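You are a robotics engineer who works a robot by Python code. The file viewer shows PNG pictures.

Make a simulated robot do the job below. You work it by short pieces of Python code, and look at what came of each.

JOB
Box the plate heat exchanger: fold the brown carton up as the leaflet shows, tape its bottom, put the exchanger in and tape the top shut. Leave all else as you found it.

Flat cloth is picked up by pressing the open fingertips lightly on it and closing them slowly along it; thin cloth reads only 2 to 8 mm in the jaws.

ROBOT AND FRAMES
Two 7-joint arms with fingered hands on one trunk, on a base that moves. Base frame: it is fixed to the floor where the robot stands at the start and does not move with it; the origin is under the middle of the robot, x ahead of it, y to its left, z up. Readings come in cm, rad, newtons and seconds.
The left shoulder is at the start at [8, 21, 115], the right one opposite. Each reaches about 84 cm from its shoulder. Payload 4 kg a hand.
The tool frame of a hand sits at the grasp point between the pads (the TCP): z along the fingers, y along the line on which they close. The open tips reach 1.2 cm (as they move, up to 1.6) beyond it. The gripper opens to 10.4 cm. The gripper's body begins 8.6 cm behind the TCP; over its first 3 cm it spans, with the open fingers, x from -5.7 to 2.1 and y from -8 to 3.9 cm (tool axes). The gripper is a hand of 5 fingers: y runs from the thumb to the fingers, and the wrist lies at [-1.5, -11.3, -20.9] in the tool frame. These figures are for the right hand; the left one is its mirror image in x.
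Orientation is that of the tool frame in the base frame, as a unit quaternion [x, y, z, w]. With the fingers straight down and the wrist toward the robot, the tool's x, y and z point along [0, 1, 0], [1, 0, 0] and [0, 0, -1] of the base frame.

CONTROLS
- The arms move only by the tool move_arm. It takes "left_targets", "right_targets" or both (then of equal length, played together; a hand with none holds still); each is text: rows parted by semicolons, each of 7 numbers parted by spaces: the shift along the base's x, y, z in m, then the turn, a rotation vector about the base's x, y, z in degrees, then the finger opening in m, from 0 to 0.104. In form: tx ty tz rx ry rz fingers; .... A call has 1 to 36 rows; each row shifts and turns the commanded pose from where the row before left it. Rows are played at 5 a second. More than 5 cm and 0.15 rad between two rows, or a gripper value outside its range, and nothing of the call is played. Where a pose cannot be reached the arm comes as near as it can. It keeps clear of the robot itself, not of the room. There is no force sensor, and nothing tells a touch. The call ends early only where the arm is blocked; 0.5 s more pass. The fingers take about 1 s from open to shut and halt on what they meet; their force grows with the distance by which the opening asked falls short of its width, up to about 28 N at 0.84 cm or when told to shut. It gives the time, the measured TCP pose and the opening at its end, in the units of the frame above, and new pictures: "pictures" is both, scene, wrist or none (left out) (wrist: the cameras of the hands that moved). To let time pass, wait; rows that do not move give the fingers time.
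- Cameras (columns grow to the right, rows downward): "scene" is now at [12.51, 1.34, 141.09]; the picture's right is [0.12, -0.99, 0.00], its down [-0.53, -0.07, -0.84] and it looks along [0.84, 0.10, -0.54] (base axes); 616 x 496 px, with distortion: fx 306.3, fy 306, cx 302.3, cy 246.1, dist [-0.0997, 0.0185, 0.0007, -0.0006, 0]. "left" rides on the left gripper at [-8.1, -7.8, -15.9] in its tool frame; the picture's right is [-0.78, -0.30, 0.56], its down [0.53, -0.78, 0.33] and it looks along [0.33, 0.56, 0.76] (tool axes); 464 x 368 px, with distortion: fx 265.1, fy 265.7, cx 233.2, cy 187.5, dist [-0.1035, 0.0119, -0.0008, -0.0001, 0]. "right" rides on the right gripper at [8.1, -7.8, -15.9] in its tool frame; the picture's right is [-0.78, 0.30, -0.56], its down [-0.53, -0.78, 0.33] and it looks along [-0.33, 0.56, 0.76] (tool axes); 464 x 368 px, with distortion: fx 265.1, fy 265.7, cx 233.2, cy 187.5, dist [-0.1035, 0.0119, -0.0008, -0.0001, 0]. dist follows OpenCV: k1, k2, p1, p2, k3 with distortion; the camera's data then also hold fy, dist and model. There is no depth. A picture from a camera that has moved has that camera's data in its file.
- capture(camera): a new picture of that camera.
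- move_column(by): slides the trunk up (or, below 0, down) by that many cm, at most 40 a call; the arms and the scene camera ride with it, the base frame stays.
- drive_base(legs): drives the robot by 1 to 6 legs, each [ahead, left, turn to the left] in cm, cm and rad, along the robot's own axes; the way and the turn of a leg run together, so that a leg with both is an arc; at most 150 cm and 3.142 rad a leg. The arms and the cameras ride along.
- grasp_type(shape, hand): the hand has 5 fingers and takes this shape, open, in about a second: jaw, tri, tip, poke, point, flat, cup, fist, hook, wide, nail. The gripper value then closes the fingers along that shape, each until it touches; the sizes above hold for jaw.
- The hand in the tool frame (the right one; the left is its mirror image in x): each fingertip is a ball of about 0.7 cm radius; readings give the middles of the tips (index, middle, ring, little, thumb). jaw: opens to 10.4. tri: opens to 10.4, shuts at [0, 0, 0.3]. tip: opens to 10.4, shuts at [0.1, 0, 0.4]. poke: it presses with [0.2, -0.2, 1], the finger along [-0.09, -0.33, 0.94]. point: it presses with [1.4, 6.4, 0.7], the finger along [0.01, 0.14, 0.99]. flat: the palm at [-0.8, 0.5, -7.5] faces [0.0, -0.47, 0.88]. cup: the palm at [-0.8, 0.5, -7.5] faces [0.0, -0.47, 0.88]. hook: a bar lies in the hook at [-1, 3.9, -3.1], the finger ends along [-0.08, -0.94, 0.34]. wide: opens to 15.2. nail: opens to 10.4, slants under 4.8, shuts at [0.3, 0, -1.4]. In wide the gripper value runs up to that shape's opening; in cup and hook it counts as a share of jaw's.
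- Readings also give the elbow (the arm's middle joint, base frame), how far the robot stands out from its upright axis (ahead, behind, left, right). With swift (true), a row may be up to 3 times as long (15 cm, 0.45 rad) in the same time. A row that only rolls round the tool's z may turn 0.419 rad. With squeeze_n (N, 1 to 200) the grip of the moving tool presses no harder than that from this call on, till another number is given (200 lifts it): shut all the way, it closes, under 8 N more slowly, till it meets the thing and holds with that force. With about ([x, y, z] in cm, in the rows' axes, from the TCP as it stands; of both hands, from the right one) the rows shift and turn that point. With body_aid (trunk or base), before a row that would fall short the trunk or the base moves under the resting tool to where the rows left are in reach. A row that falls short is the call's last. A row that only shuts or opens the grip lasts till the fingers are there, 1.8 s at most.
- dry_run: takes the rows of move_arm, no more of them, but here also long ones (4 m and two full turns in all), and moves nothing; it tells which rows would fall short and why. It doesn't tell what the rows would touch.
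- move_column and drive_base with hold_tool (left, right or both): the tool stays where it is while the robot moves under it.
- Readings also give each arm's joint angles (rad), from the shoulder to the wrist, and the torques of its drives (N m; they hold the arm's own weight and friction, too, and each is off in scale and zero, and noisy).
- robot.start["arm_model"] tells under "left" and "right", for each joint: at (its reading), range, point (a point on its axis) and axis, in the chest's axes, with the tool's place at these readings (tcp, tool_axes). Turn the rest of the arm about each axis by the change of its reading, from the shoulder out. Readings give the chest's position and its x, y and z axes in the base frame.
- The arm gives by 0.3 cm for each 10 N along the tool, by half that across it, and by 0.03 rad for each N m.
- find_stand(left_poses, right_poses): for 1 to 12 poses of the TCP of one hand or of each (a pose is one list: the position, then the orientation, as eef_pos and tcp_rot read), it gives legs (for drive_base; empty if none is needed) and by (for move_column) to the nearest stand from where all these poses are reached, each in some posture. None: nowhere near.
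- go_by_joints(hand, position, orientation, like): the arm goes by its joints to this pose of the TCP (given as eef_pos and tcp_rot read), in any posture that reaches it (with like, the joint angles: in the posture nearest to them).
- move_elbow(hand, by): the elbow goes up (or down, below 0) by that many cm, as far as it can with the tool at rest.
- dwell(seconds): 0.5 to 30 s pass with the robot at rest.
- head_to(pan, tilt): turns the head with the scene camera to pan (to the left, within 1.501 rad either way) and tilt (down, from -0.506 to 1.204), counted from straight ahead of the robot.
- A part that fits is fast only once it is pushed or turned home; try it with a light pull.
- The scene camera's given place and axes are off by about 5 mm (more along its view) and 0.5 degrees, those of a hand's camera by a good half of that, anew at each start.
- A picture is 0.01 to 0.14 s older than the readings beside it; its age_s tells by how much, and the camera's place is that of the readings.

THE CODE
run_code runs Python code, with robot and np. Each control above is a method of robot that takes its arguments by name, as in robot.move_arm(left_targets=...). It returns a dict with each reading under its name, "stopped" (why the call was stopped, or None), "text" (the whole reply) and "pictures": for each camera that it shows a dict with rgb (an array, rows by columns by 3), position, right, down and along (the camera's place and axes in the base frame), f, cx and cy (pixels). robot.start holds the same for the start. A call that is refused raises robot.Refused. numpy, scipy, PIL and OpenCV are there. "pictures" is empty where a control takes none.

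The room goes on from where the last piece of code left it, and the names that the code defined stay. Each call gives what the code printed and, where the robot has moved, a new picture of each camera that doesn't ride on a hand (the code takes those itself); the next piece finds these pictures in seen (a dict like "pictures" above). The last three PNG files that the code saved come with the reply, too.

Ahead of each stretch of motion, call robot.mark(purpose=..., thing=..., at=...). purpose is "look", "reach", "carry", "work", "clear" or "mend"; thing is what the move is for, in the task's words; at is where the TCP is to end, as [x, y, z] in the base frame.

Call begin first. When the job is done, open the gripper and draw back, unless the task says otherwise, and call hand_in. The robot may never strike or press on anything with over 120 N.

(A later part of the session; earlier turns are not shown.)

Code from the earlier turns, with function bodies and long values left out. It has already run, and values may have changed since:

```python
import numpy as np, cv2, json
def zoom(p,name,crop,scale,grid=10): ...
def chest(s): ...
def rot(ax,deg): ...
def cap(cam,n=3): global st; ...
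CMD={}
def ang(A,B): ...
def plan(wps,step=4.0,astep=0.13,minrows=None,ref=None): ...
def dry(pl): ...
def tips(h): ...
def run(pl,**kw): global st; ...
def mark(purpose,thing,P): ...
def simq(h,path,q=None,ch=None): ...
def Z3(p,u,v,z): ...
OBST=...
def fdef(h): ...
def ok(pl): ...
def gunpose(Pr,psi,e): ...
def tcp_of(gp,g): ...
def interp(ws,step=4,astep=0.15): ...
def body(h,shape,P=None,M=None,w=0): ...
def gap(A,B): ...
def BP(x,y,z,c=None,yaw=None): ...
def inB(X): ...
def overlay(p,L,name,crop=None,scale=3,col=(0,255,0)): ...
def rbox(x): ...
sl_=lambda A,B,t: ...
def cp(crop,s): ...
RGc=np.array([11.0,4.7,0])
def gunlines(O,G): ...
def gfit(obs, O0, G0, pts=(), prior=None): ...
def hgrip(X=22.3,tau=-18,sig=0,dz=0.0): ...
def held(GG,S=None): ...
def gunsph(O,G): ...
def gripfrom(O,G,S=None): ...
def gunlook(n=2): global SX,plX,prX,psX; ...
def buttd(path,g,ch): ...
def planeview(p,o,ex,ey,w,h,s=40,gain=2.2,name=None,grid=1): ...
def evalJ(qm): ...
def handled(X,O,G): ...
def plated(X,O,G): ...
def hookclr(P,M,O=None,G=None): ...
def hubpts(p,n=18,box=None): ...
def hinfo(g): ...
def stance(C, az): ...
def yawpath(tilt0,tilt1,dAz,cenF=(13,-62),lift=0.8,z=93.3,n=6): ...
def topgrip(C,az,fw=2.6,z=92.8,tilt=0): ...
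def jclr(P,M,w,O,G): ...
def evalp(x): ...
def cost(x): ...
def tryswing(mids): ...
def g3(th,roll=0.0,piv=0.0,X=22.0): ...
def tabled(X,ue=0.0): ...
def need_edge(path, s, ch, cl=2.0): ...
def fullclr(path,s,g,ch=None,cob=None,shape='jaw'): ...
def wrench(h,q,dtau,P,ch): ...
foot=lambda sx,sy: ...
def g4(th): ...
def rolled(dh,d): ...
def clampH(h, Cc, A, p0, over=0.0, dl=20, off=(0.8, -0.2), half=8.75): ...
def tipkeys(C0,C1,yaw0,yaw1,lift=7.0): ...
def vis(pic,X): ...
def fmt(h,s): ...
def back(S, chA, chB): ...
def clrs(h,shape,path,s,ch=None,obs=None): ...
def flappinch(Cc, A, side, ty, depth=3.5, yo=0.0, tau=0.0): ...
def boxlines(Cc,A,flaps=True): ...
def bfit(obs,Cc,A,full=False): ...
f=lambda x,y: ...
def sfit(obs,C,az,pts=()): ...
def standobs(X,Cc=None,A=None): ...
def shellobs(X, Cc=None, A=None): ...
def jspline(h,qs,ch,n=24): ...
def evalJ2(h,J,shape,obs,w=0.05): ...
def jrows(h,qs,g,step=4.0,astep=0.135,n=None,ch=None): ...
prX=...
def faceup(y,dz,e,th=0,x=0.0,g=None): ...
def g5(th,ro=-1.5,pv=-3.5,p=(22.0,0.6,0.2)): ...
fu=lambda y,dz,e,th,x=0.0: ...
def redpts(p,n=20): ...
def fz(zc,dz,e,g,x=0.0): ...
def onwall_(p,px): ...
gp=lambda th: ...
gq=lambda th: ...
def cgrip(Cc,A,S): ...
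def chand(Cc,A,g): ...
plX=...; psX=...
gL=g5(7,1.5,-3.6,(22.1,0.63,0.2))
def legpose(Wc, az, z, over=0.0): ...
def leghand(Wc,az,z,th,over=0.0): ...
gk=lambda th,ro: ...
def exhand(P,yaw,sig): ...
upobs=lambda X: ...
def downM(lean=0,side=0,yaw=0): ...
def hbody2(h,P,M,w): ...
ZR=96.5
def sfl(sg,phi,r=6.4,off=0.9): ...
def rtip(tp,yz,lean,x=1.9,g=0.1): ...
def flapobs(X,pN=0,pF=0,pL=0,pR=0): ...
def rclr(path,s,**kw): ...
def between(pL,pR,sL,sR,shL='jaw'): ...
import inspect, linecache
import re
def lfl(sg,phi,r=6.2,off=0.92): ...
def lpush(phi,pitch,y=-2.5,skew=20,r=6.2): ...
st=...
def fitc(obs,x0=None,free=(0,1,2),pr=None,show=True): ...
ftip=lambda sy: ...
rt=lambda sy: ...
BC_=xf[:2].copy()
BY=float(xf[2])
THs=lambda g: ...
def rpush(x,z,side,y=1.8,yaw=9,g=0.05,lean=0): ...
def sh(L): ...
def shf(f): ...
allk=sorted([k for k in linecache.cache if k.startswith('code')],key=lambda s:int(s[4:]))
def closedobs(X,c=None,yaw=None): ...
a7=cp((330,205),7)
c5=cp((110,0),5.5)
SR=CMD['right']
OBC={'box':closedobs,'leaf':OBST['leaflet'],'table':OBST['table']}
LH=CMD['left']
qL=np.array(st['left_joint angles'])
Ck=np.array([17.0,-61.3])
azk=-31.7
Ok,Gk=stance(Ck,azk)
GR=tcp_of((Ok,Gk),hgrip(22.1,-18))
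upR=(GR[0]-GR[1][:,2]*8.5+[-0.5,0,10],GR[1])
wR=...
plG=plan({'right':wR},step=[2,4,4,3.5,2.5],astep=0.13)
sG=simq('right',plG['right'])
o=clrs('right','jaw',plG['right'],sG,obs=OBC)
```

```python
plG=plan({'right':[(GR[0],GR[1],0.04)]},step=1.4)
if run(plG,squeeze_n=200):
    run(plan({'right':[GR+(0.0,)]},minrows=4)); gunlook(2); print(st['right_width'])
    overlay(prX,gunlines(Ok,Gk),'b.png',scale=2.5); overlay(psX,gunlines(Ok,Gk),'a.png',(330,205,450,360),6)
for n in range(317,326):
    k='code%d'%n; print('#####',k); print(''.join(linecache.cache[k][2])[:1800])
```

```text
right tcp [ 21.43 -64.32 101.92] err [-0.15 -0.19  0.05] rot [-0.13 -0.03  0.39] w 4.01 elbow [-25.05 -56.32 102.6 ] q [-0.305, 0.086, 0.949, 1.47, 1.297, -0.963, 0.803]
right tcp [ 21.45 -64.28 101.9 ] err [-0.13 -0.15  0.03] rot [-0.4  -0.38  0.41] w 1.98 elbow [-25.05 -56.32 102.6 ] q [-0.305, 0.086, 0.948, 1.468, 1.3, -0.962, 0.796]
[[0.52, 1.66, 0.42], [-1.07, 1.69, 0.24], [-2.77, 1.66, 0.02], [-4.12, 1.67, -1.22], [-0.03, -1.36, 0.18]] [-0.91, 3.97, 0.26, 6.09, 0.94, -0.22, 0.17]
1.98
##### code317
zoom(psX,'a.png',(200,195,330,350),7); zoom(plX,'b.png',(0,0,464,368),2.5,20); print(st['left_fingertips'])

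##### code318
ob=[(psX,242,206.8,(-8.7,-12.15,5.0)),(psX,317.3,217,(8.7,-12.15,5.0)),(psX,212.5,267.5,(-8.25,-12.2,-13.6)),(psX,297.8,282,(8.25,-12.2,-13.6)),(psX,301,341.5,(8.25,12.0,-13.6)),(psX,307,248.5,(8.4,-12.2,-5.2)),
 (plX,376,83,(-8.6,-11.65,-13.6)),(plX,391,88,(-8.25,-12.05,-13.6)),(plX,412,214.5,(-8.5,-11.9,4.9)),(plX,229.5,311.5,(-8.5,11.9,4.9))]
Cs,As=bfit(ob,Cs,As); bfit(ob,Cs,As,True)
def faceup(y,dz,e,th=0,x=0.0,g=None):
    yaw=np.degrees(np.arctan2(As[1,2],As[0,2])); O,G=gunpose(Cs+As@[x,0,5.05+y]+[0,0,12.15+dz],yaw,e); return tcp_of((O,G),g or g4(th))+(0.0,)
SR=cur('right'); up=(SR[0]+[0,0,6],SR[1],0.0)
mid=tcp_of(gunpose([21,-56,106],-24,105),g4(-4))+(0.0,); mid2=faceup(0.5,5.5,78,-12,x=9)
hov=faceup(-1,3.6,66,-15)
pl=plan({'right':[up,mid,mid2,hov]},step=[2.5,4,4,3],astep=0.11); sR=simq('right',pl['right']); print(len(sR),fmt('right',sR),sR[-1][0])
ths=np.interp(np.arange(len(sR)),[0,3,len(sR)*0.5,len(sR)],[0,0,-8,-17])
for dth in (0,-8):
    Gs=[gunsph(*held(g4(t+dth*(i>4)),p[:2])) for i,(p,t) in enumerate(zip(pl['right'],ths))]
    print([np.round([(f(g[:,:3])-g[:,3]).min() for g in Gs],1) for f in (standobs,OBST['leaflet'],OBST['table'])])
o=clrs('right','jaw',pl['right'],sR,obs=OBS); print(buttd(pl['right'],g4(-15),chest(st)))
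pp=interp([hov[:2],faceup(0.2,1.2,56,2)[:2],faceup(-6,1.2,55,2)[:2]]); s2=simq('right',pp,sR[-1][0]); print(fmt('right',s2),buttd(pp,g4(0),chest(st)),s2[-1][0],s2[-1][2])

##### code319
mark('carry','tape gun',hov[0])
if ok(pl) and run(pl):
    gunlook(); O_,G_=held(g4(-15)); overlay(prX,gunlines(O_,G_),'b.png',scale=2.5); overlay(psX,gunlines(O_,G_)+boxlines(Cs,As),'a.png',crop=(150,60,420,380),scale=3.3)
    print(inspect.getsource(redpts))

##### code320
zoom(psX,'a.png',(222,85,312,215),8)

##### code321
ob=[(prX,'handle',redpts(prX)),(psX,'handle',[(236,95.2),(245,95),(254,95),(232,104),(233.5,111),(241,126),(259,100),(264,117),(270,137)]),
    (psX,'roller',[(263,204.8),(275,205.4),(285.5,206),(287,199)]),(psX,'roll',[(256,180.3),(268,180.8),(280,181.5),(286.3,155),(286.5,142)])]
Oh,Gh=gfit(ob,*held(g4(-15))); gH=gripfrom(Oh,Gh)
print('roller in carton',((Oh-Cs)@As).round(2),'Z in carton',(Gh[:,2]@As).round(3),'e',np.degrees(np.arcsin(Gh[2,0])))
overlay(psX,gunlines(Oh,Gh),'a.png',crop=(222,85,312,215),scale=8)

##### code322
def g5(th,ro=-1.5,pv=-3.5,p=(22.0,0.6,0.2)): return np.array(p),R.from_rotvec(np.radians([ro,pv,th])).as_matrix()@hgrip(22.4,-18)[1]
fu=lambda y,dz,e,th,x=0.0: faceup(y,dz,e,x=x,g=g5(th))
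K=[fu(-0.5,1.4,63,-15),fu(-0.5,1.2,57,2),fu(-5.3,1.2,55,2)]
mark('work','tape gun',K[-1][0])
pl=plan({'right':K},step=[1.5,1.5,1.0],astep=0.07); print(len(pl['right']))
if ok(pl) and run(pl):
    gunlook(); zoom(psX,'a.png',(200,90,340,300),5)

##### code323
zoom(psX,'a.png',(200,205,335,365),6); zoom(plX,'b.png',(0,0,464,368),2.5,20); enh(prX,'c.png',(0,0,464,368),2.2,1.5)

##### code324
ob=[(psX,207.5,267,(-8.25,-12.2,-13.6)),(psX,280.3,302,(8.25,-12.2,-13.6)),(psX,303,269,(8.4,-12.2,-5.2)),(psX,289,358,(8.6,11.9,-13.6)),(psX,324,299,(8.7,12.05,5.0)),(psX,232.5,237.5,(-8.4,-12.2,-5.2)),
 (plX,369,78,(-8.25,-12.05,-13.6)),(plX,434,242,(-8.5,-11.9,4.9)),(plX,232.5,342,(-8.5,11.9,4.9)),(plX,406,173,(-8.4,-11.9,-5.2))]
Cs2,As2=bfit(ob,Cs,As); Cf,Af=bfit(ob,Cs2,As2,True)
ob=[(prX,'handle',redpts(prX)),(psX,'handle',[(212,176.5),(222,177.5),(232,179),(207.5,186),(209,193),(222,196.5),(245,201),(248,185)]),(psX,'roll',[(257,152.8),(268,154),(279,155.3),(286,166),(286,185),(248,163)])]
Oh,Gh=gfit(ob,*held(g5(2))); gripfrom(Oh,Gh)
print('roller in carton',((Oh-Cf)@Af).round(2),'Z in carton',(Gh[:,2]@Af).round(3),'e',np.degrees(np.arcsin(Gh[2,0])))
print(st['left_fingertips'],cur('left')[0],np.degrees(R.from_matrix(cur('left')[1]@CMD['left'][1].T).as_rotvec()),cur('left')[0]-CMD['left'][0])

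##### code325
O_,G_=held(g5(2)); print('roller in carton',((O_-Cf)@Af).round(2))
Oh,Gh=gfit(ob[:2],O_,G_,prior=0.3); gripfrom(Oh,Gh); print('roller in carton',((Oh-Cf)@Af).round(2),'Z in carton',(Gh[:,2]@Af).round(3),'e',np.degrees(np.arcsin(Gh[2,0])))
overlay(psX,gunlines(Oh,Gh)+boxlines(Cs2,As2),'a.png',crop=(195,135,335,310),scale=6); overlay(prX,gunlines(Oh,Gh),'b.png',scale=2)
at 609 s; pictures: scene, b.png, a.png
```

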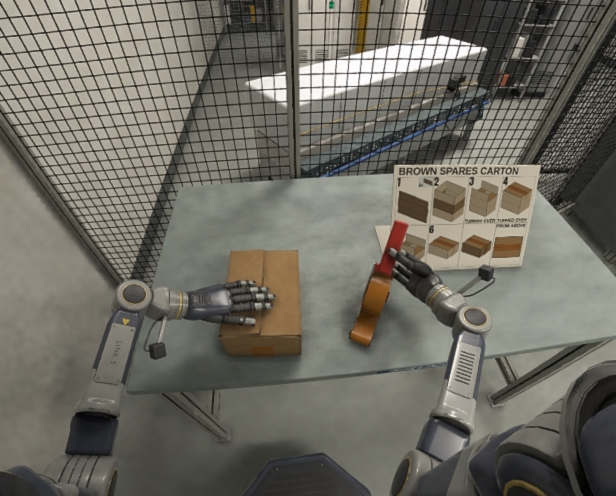

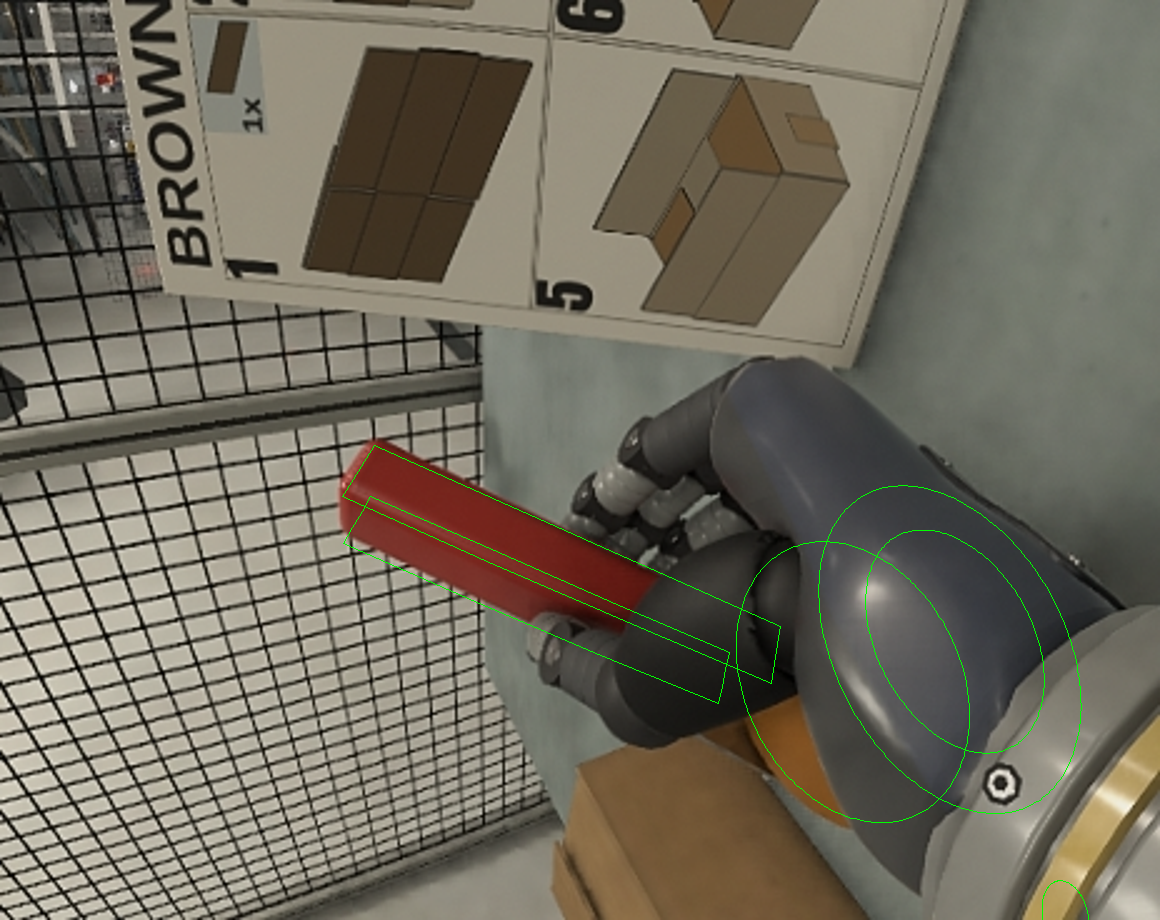

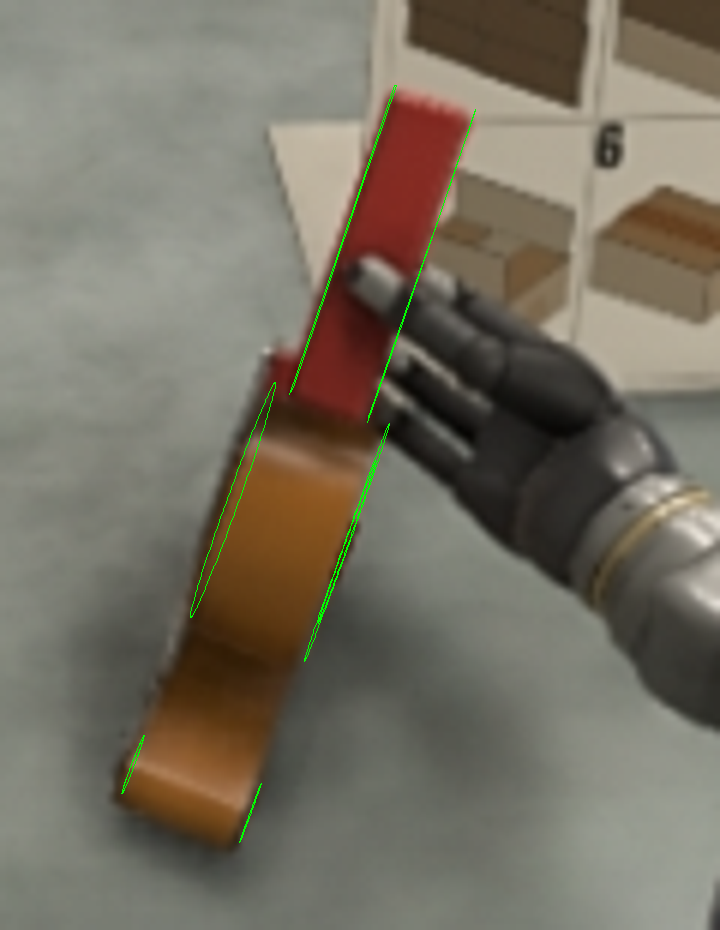

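```python
ob=[(plX,350.5,277,(-8.7,-12.1,86.2)),(plX,261.5,193.5,(-8.6,-12,ZR)),(plX,270.5,49.5,(8.6,-12,ZR)),(plX,149,315.5,(-8.7,12.1,86.2)),(plX,264,96,(0.2,-11.7,96.65)),
    (psX,230.2,250.7,(-8.7,12.1,ZR)),(psX,219.3,335.8,(-8.7,-12.1,ZR)),(psX,227.8,354.5,(-8.7,-12.1,86.2)),(psX,300.8,354,(8.7,-12.1,86.2)),(psX,301,335.5,(8.7,-12.1,ZR)),(psX,297.8,249.8,(8.7,12.1,ZR)),(psX,263.3,250,(0.1,11.8,96.65)),(psX,260.3,334.3,(0.1,-11.7,96.65))]
xf=fitc(ob); BC_=xf[:2].copy(); BY=float(xf[2]); Rb=rot('z',BY); Cu=np.r_[BC_,91.3]; Au=Rb.copy()
ZS=96.65
def sp(y,dz,e,g,x=0.0): return tcp_of(gunpose(BP(x,y,ZS+dz),BY+90,e),g)+(0.0,)
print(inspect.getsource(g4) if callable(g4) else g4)
gf=lambda th: g5(th,-3,-4.8,(21.9,0.62,0.15))
SR=CMD['right']; up=(SR[0]+[0,0,6],SR[1],0.0)
wS=[up,tcp_of(gunpose([19,-53,103],-24,106),gf(-5))+(0.0,),sp(7.5,6.0,82,gf(-12),x=8.5),sp(8.6,3.4,70,gf(-16))]
plS=plan({'right':wS},step=[2.5,4,4,3],astep=0.11); sR=simq('right',plS['right']); n=len(sR); print(n,fmt('right',sR),sR[-1][0])
ths=np.interp(np.arange(n),[0,3,n*0.5,n],[0,0,-8,-17]); LB=body('left','flat')
for dth in (0,-8):
    Gs=[gunsph(*held(gf(t+dth*(i>4)),p[:2])) for i,(p,t) in enumerate(zip(plS['right'],ths))]
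    for f in (closedobs,OBST['leaflet'],OBST['table']): print(np.round([(f(g[:,:3])-g[:,3]).min() for g in Gs],1))
    print('left',np.round([gap(g,LB) for g in Gs],1))
GSK=np.array([[200,200,200,1.]]); o=clrs('right','jaw',plS['right'],sR,obs=OBC)
pp=interp([k[:2] for k in (wS[-1],sp(9,1.2,62,gL),sp(-12.5,1.2,62,gL))]); s2=simq('right',pp,sR[-1][0]); print(fmt('right',s2),buttd(pp,gL,chest(st)),[x[0].round(2).tolist() for x in s2[::3]],s2[-1][2])
print(ok(plS))
```

```text
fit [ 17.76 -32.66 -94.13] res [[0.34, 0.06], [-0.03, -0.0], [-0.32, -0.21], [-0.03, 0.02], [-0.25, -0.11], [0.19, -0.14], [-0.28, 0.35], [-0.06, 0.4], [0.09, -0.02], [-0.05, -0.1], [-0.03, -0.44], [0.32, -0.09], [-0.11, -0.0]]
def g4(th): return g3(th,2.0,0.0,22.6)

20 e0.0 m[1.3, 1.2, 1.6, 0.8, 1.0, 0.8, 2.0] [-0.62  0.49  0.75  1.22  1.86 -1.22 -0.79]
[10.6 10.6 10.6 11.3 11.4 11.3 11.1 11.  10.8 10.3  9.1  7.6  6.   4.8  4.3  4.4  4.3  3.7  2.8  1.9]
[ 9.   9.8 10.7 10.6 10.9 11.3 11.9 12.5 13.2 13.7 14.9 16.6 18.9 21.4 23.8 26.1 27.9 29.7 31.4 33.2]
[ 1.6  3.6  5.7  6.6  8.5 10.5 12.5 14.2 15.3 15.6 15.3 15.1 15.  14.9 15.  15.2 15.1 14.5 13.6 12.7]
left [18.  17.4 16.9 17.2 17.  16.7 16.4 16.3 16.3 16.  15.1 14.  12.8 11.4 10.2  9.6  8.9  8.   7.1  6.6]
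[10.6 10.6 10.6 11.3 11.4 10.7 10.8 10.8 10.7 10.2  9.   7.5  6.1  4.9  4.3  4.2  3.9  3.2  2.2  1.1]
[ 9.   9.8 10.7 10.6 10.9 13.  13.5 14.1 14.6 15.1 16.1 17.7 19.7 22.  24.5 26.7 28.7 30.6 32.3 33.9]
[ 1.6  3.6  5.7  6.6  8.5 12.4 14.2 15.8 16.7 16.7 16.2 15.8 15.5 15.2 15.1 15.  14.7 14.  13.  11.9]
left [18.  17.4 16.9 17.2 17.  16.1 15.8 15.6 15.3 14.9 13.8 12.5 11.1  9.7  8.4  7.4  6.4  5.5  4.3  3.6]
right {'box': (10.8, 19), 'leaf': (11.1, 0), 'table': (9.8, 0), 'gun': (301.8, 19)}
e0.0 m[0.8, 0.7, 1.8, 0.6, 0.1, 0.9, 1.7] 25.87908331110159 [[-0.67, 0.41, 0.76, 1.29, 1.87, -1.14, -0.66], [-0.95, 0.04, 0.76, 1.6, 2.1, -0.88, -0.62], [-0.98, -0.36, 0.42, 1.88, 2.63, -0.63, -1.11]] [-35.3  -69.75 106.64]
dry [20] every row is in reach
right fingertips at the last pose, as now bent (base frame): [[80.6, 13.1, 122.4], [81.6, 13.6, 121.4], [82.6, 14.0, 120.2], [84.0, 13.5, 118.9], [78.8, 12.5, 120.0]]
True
at 609 s; pictures: scene
```

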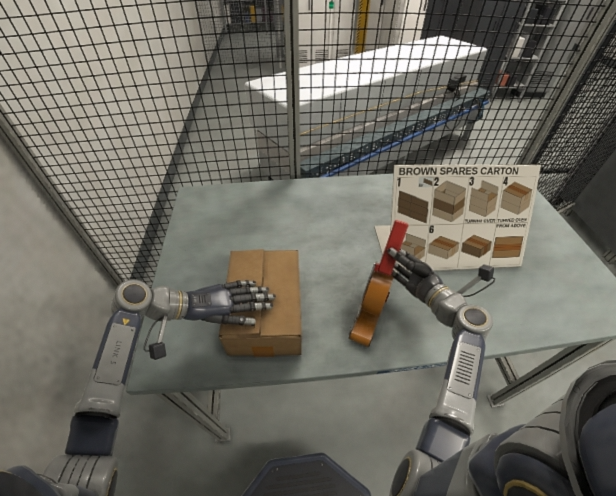

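```python
mark('carry','tape gun',wS[-1][0])
if run(plS):
    gunlook(3); O_,G_=held(gf(-16)); overlay(prX,gunlines(O_,G_),'b.png',scale=2); zoom(psX,'a.png',(200,110,340,290),6); zoom(plX,'c.png',(0,0,464,368),2.5,20)
    print(st['right_width'])
```

```text
right tcp [ 19.51 -32.79 120.82] err [ 0.05 -0.16 -0.02] rot [-0.49  0.1   0.13] w 1.83 elbow [-16.3  -49.39 105.19] q [-0.611, 0.48, 0.749, 1.246, 1.862, -1.215, -0.77]
[[0.81, 1.78, 0.37], [-1.1, 1.63, 0.22], [-2.77, 1.31, -0.17], [-4.25, 1.38, -1.26], [0.17, -1.56, 0.19]] [-0.66, 12.65, -0.28, 8.0, 1.62, -0.48, -0.03]
1.83
at 615 s; pictures: scene, b.png, a.png, c.png
```

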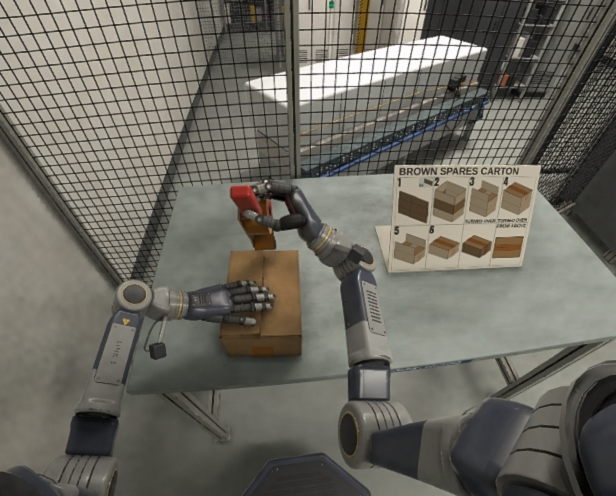

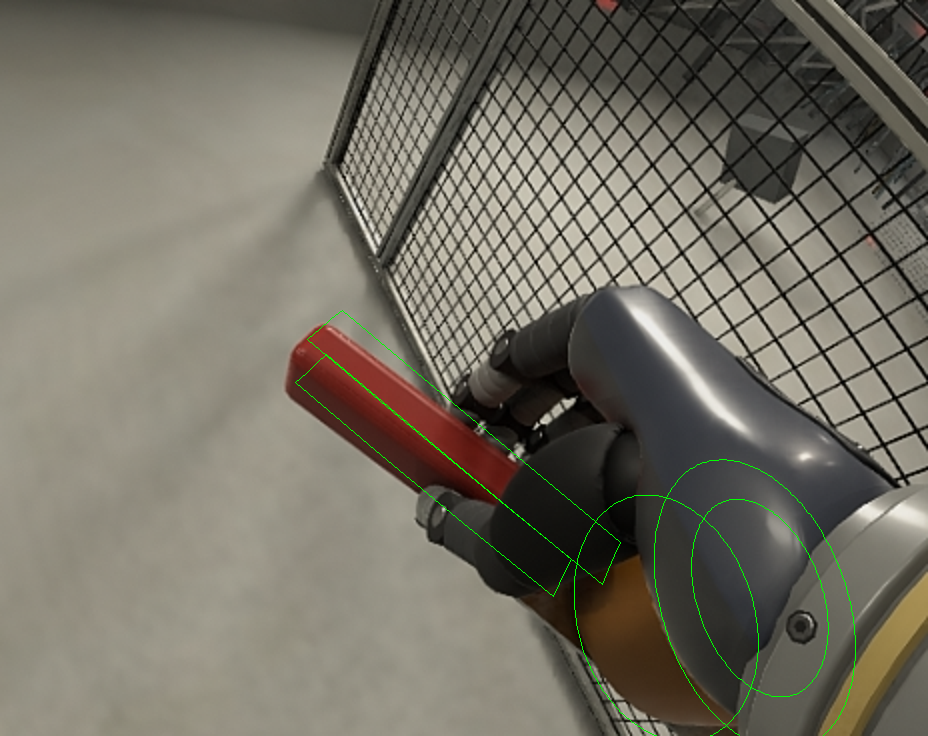

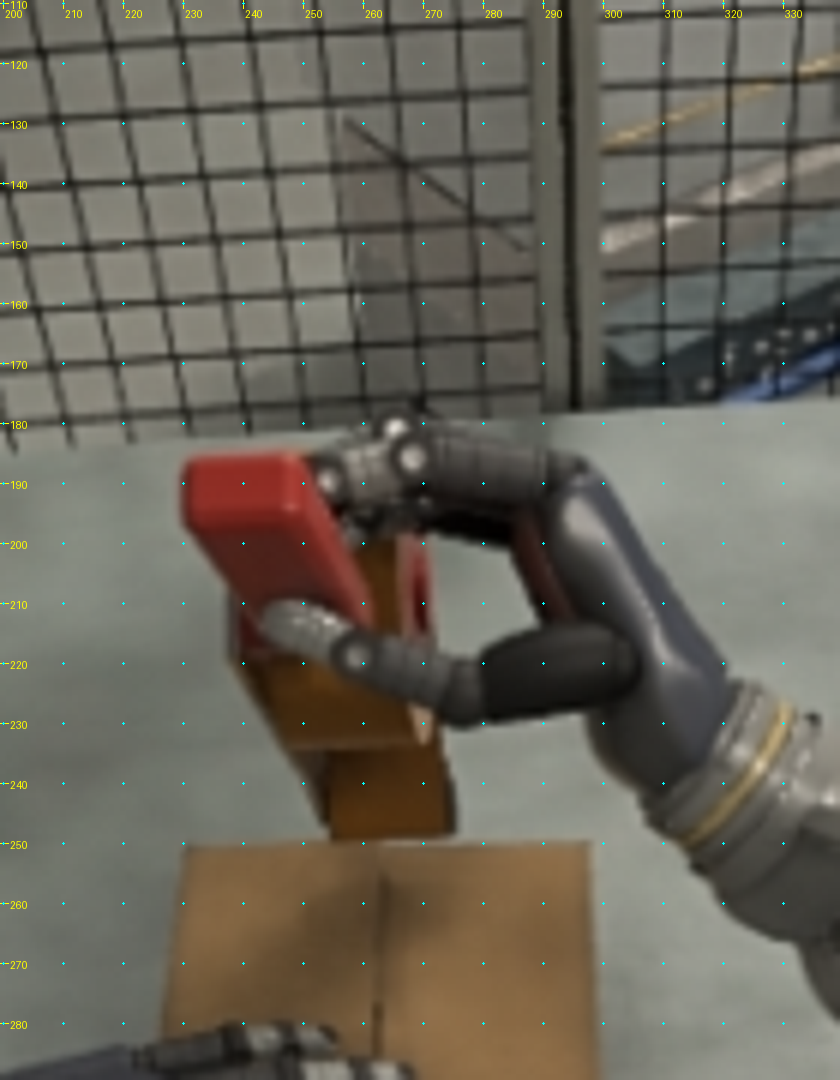

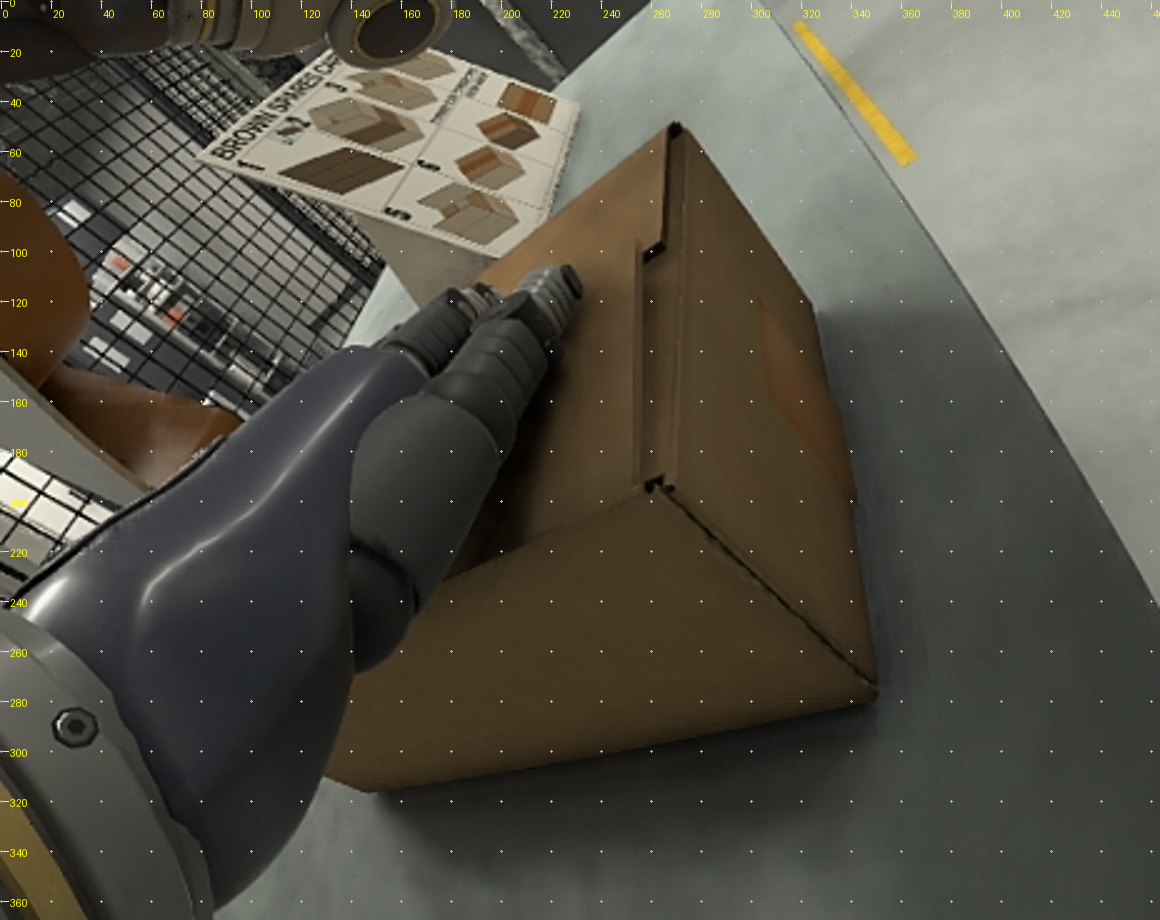

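```python
a6=cp((200,110),6); c2_=cp((0,0),2.5)
ob=[(prX,'handle',redpts(prX)),(psX,'handle',[a6(*x) for x in ((195,456),(240,454),(298,453),(181,490),(187,523),(245,603),(325,510),(368,605))]),
    (psX,'roller',[a6(*x) for x in ((335,839),(395,837),(452,833))]),(psX,'roll',[a6(*x) for x in ((300,750),(360,747),(425,743))]),
    (plX,'roll',[c2_(*x) for x in ((5,176),(50,215),(85,275),(86,320),(60,365))])]
Oh,Gh=gfit(ob,*held(gf(-16)),prior=0.1); gH=gripfrom(Oh,Gh)
print('roller in box',inB(Oh).round(2),'Z in box',(Rb.T@Gh[:,2]).round(3),'e',np.degrees(np.arcsin(Gh[2,0])))
overlay(psX,gunlines(Oh,Gh),'a.png',(215,170,315,290),8); overlay(plX,gunlines(Oh,Gh),'c.png',(0,40,160,240),5)
K=[sp(8.8,1.3,69,gf(-15)),sp(9.0,1.2,64,g5(-5,-2,-4,(22,0.65,0.2)),0.2),sp(9.2,1.2,62,gL,0.5),sp(1.0,1.2,62,gL,0.5),sp(-12.5,1.2,62,gL,0.5)]
pl=plan({'right':K},step=2,astep=0.075); dry(pl)
```

```text
O [ 27.47 -33.58 100.55] X [-0.4   0.04  0.92] Y [ 0.91 -0.12  0.4 ] rms 0.88 max 3.9
grip [21.77  0.74 -0.01] rot vs nominal [  0.5  -4.2 -12.6]
roller in box [  0.22   9.75 100.55] Z in box [-1.    0.06  0.01] e 66.53212852316211
dry [19] every row is in reach
right fingertips at the last pose, as now bent (base frame): [[57.9, 5.7, 119.3], [58.6, 6.2, 117.5], [59.1, 6.4, 116.0], [60.2, 6.0, 114.5], [55.6, 4.8, 117.2]]
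at 615 s; pictures: scene, a.png, c.png
```

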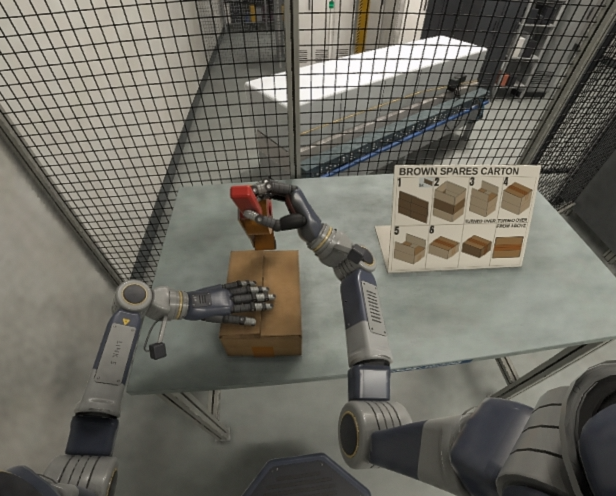

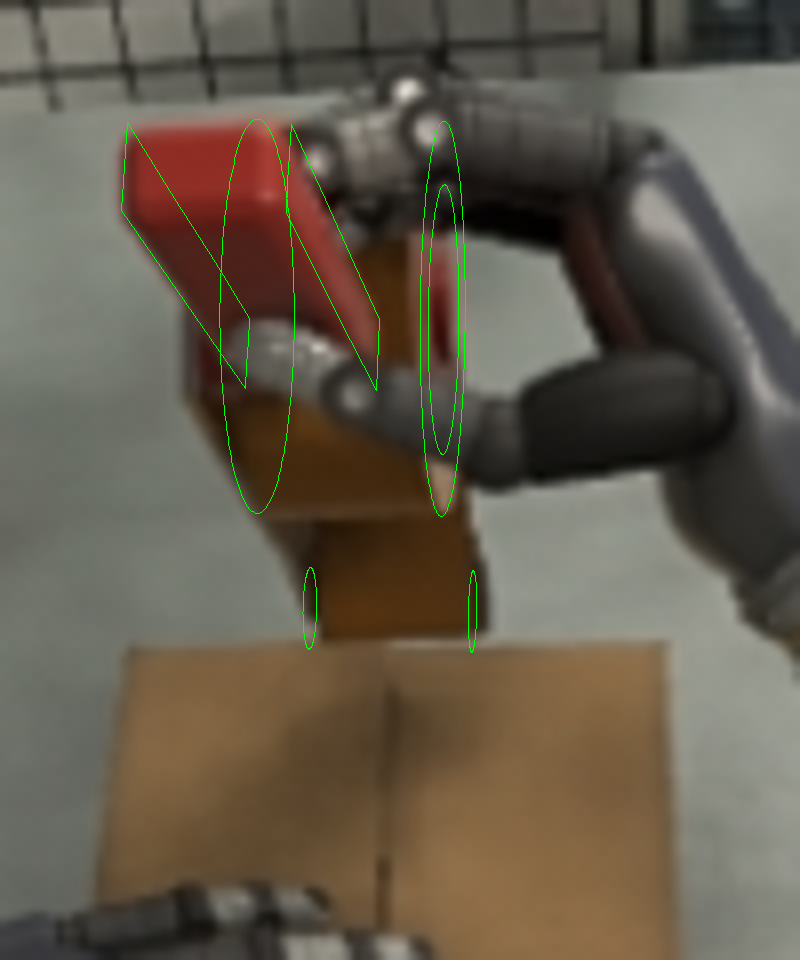

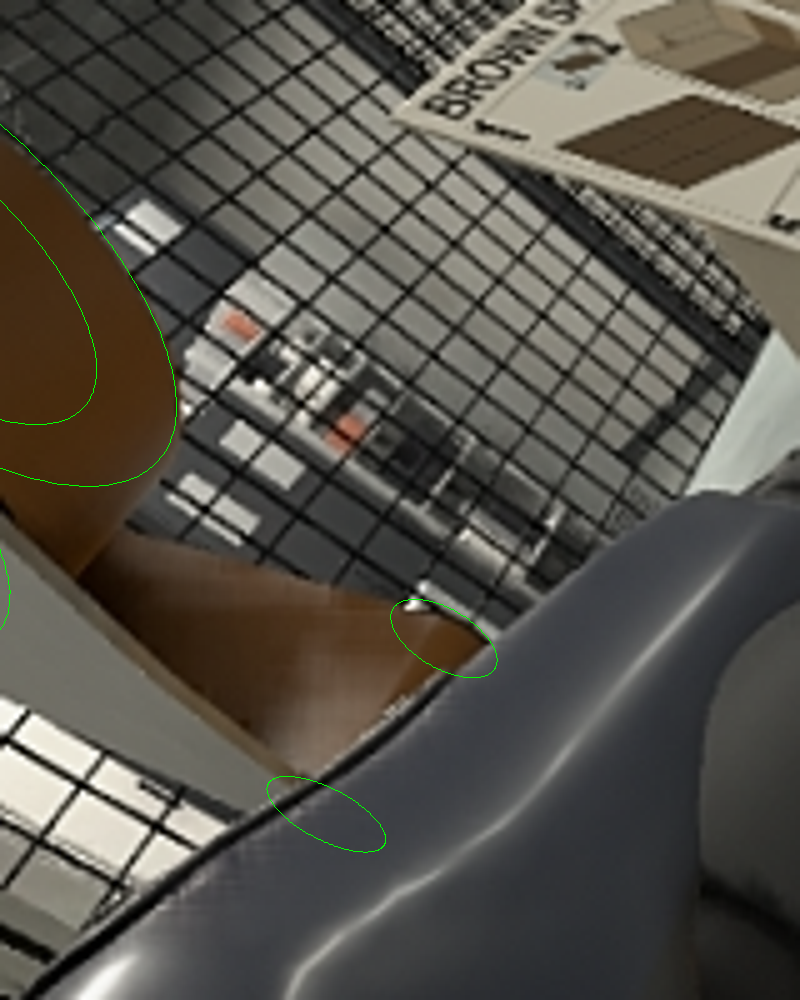

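```python
gS=g5(7,1.5,-3.8,(21.95,0.68,0.1))
K=[sp(9.4,1.35,66.5,gH,-0.1),sp(9.1,1.2,64,g5(-4,0.8,-4,(21.85,0.7,0.05)),0.1),sp(9.0,1.2,62,gS,0.3)]
pl=plan({'right':K},step=[1.3,1.5,1.5],astep=0.06); print(len(pl['right']))
tR0=np.array(st['right_joint torques'])
mark('work','tape on the top seam',K[-1][0])
if ok(pl) and run(pl):
    gunlook(3); O_,G_=held(gS); overlay(prX,gunlines(O_,G_),'b.png',scale=2); zoom(psX,'a.png',(200,160,340,340),6); zoom(plX,'c.png',(0,0,464,368),2.5,20)
    print(st['right_width'],'force',wrench('right',np.array(st['right_joint angles']),np.array(st['right_joint torques'])-tR0,O_,chest(st)))
```

```text
7
dry [7] every row is in reach
right fingertips at the last pose, as now bent (base frame): [[78.6, 12.1, 119.2], [79.2, 12.5, 117.4], [79.8, 12.8, 115.9], [80.9, 12.3, 114.4], [76.3, 11.2, 117.1]]
right tcp [ 16.85 -32.89 117.8 ] err [-0.19 -0.09  0.25] rot [-0.21 -1.33  0.02] w 1.77 elbow [-20.38 -51.4  103.91] q [-0.693, 0.319, 0.745, 1.367, 1.88, -1.096, -0.55]
[[0.72, 1.29, 0.3], [-1.1, 1.51, 0.31], [-2.63, 1.72, 0.09], [-4.18, 1.91, -1.18], [-0.44, -1.6, 0.23]] [-0.89, 7.24, 0.04, 5.15, 0.48, -0.15, 0.27]
1.77 force [-5.33 -2.33 -5.9 ]
at 616 s; pictures: scene, b.png, a.png, c.png
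```

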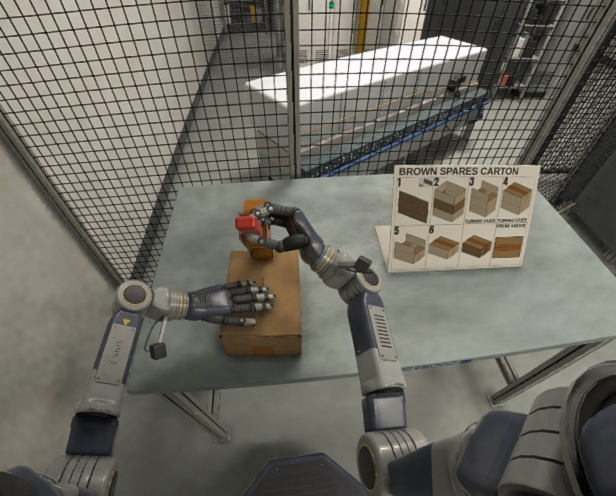

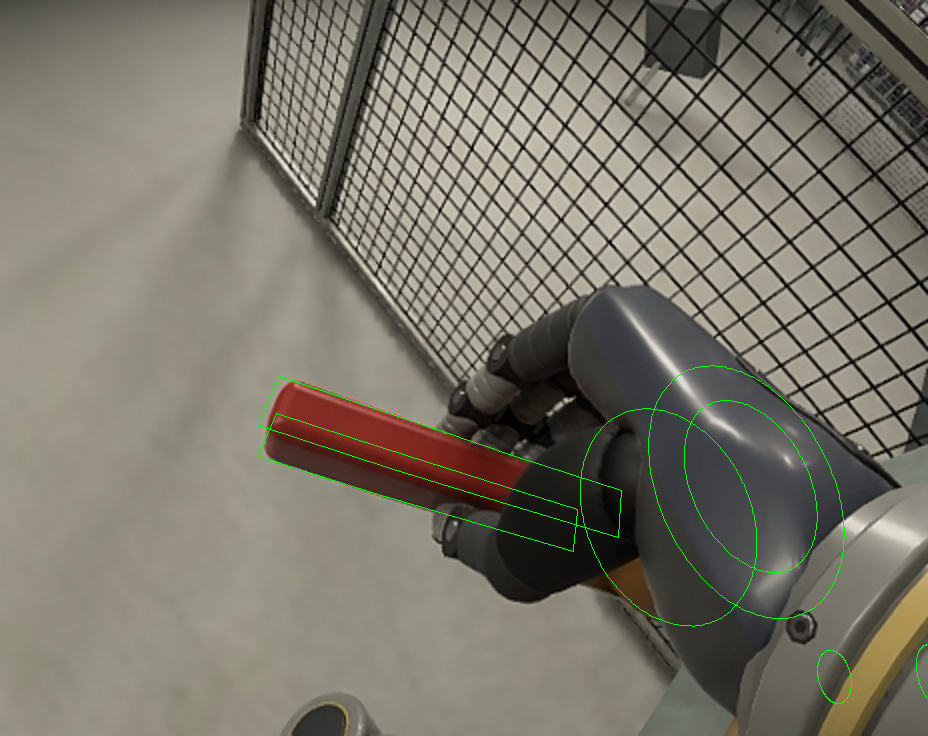

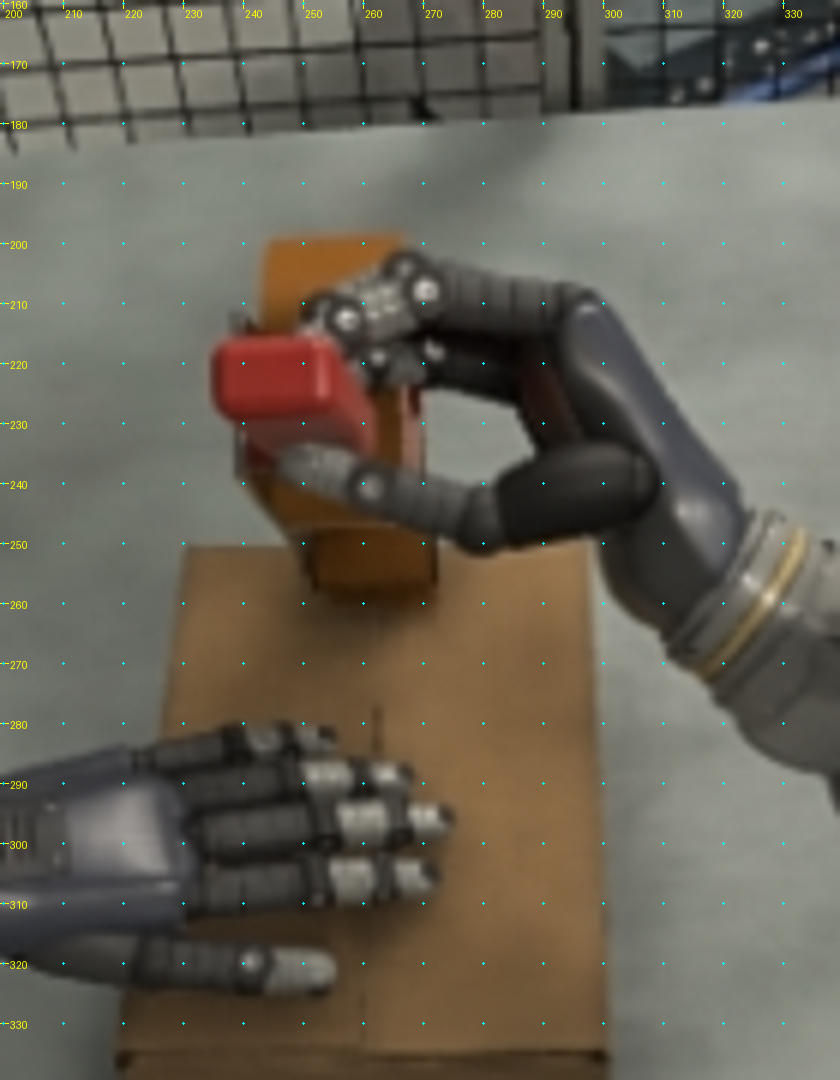

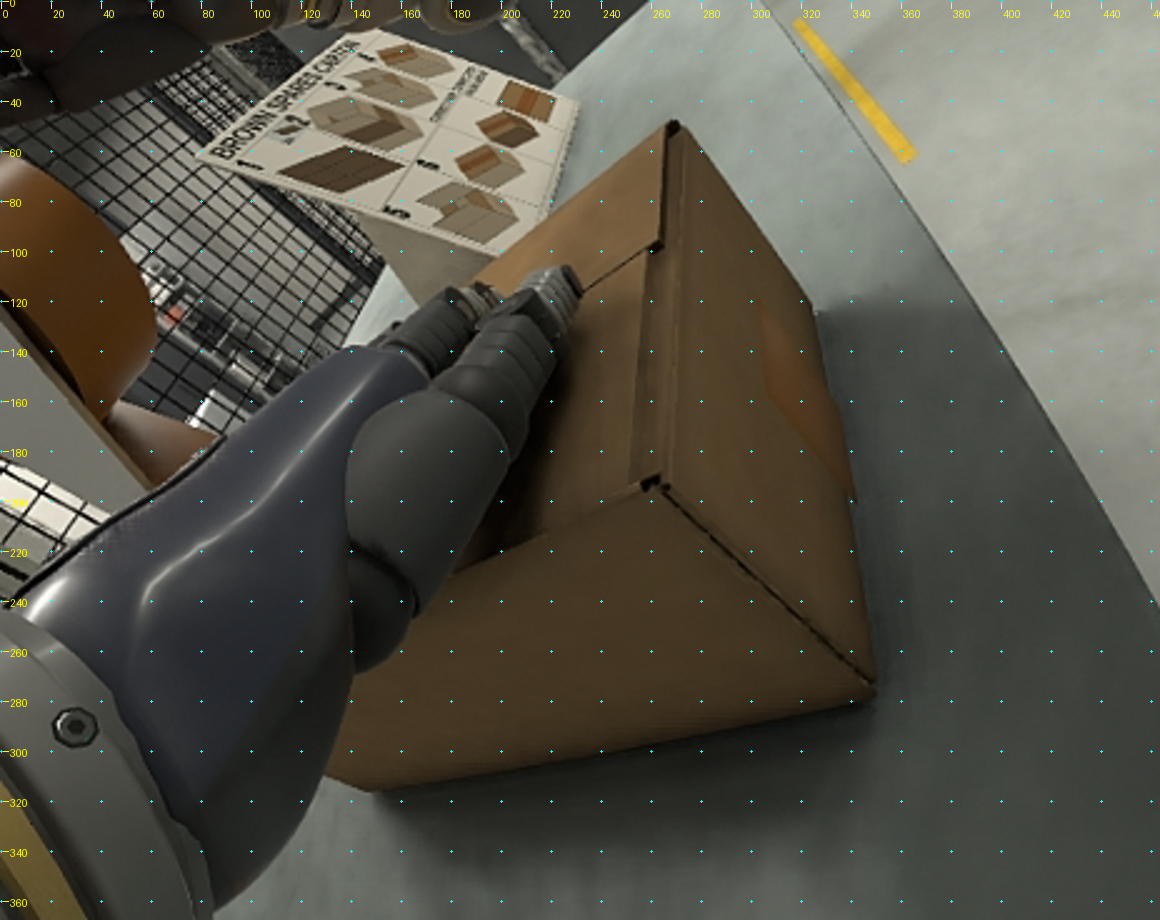

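```python
a6=cp((200,160),6)
ob=[(prX,'handle',redpts(prX)),(psX,'handle',[a6(*x) for x in ((228,338),(275,336),(325,337),(211,375),(218,412),(352,370),(375,420))]),
    (psX,'roller',[a6(*x) for x in ((320,590),(375,589),(430,586))]),(psX,'roll',[a6(*x) for x in ((272,239),(335,236),(400,234),(295,528),(350,527))]),
    (plX,'roll',[c2_(*x) for x in ((5,157),(65,192),(120,245),(155,315),(150,360),(110,410))])]
Oh,Gh=gfit(ob,*held(gS),prior=0.1); gH2=gripfrom(Oh,Gh)
print('roller in box',inB(Oh).round(2),'Z in box',(Rb.T@Gh[:,2]).round(3),'e',np.degrees(np.arcsin(Gh[2,0])), inB(held(gS)[0]).round(2))
print([inB(Z3(psX,*a6(*x),96.7)).round(2).tolist() for x in ((330,604),(430,601),(185,548),(590,545),(377,720))])
ps_=cap('scene',6); planeview(ps_,BP(-10,14,96.7),Rb[:,0],-Rb[:,1],20,28,s=36,gain=1.6,name='a.png')
```

```text
O [ 26.86 -32.62  97.97] X [-0.47  0.    0.88] Y [ 0.88 -0.08  0.47] rms 1.36 max 5.0
grip [22.21  0.63 -0.23] rot vs nominal [ 2.6 -5.9  5.9]
roller in box [-0.69  9.08 97.97] Z in box [-1.    0.    0.04] e 61.62873479808036 [ 0.44  9.27 98.33]
[[-2.34, 8.37, 96.7], [1.86, 8.37, 96.7], [-8.84, 11.73, 96.7], [8.65, 11.2, 96.7], [-0.07, 2.35, 96.7]]
at 616 s; pictures: a.png
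```

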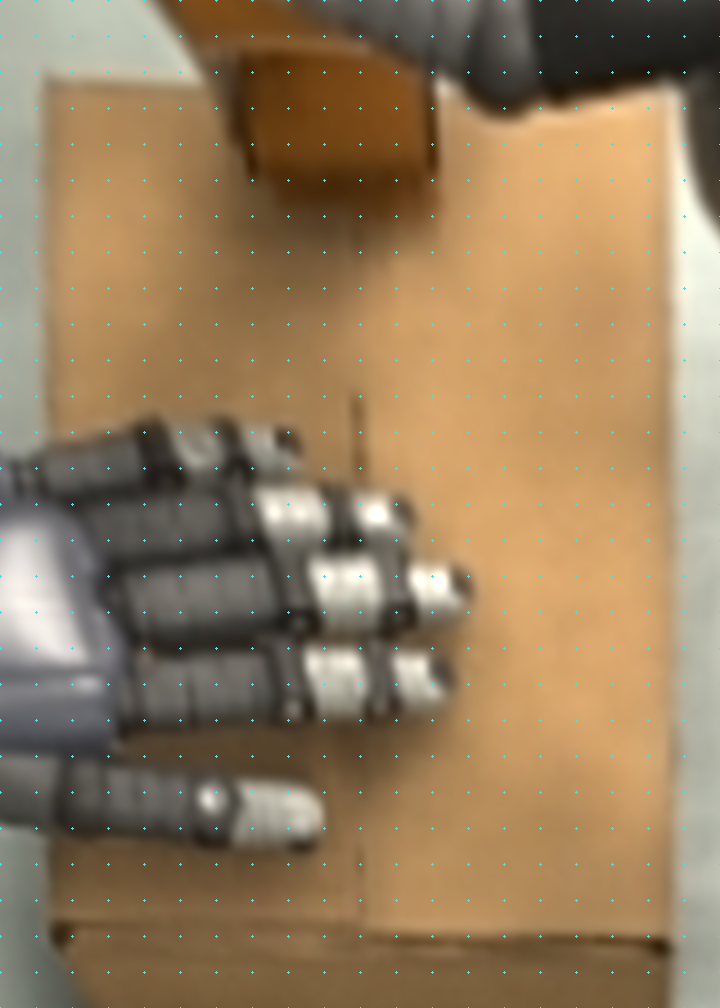

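```python
K=[sp(9.95,1.2,62,gS,0.45),sp(9.95,1.2,62,gS,0.45),sp(2.2,1.2,62,gS,0.6)]
pl=plan({'right':K},step=[0.35,1,1.1],astep=0.06); print(len(pl['right']))
Gs=gunsph(*gunpose(BP(0,2.2,ZS+1.25),BY+90,62)); print('left gap',gap(Gs,body('left','flat')))
mark('work','tape on the top seam',K[-1][0])
if ok(pl) and run(pl):
    gunlook(3); O_,G_=held(gS); zoom(psX,'a.png',(200,200,340,360),6); zoom(plX,'c.png',(0,0,464,368),2.5,20); zoom(prX,'b.png',(0,0,464,368),2,20)
    print(st['right_width'],[inB(t).round(2).tolist() for t in tips('left')])
```

```text
12
left gap -0.012068810880331071
dry [12] every row is in reach
right fingertips at the last pose, as now bent (base frame): [[71.9, 9.7, 118.9], [72.8, 10.4, 117.5], [73.6, 10.9, 116.1], [74.9, 10.3, 114.7], [69.9, 9.2, 116.4]]
right tcp [ 10.19 -32.6  117.99] err [-0.05  0.02  0.44] rot [-0.03 -1.82 -0.09] w 1.8 elbow [-26.66 -56.85 102.86] q [-0.895, 0.058, 0.756, 1.599, 2.089, -0.932, -0.625]
[[0.55, 1.38, 0.3], [-1.1, 1.69, 0.33], [-2.81, 1.64, 0.0], [-4.3, 1.81, -1.25], [-0.06, -1.58, 0.13]] [-0.89, 2.79, 0.54, 4.71, 0.24, -0.1, 0.35]
1.8 [[2.05, -5.22, 97.04], [2.52, -2.63, 97.08], [1.03, -0.8, 97.35], [-1.93, 0.65, 97.75], [-1.59, -9.15, 97.9]]
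at 619 s; pictures: scene, a.png, c.png, b.png
```

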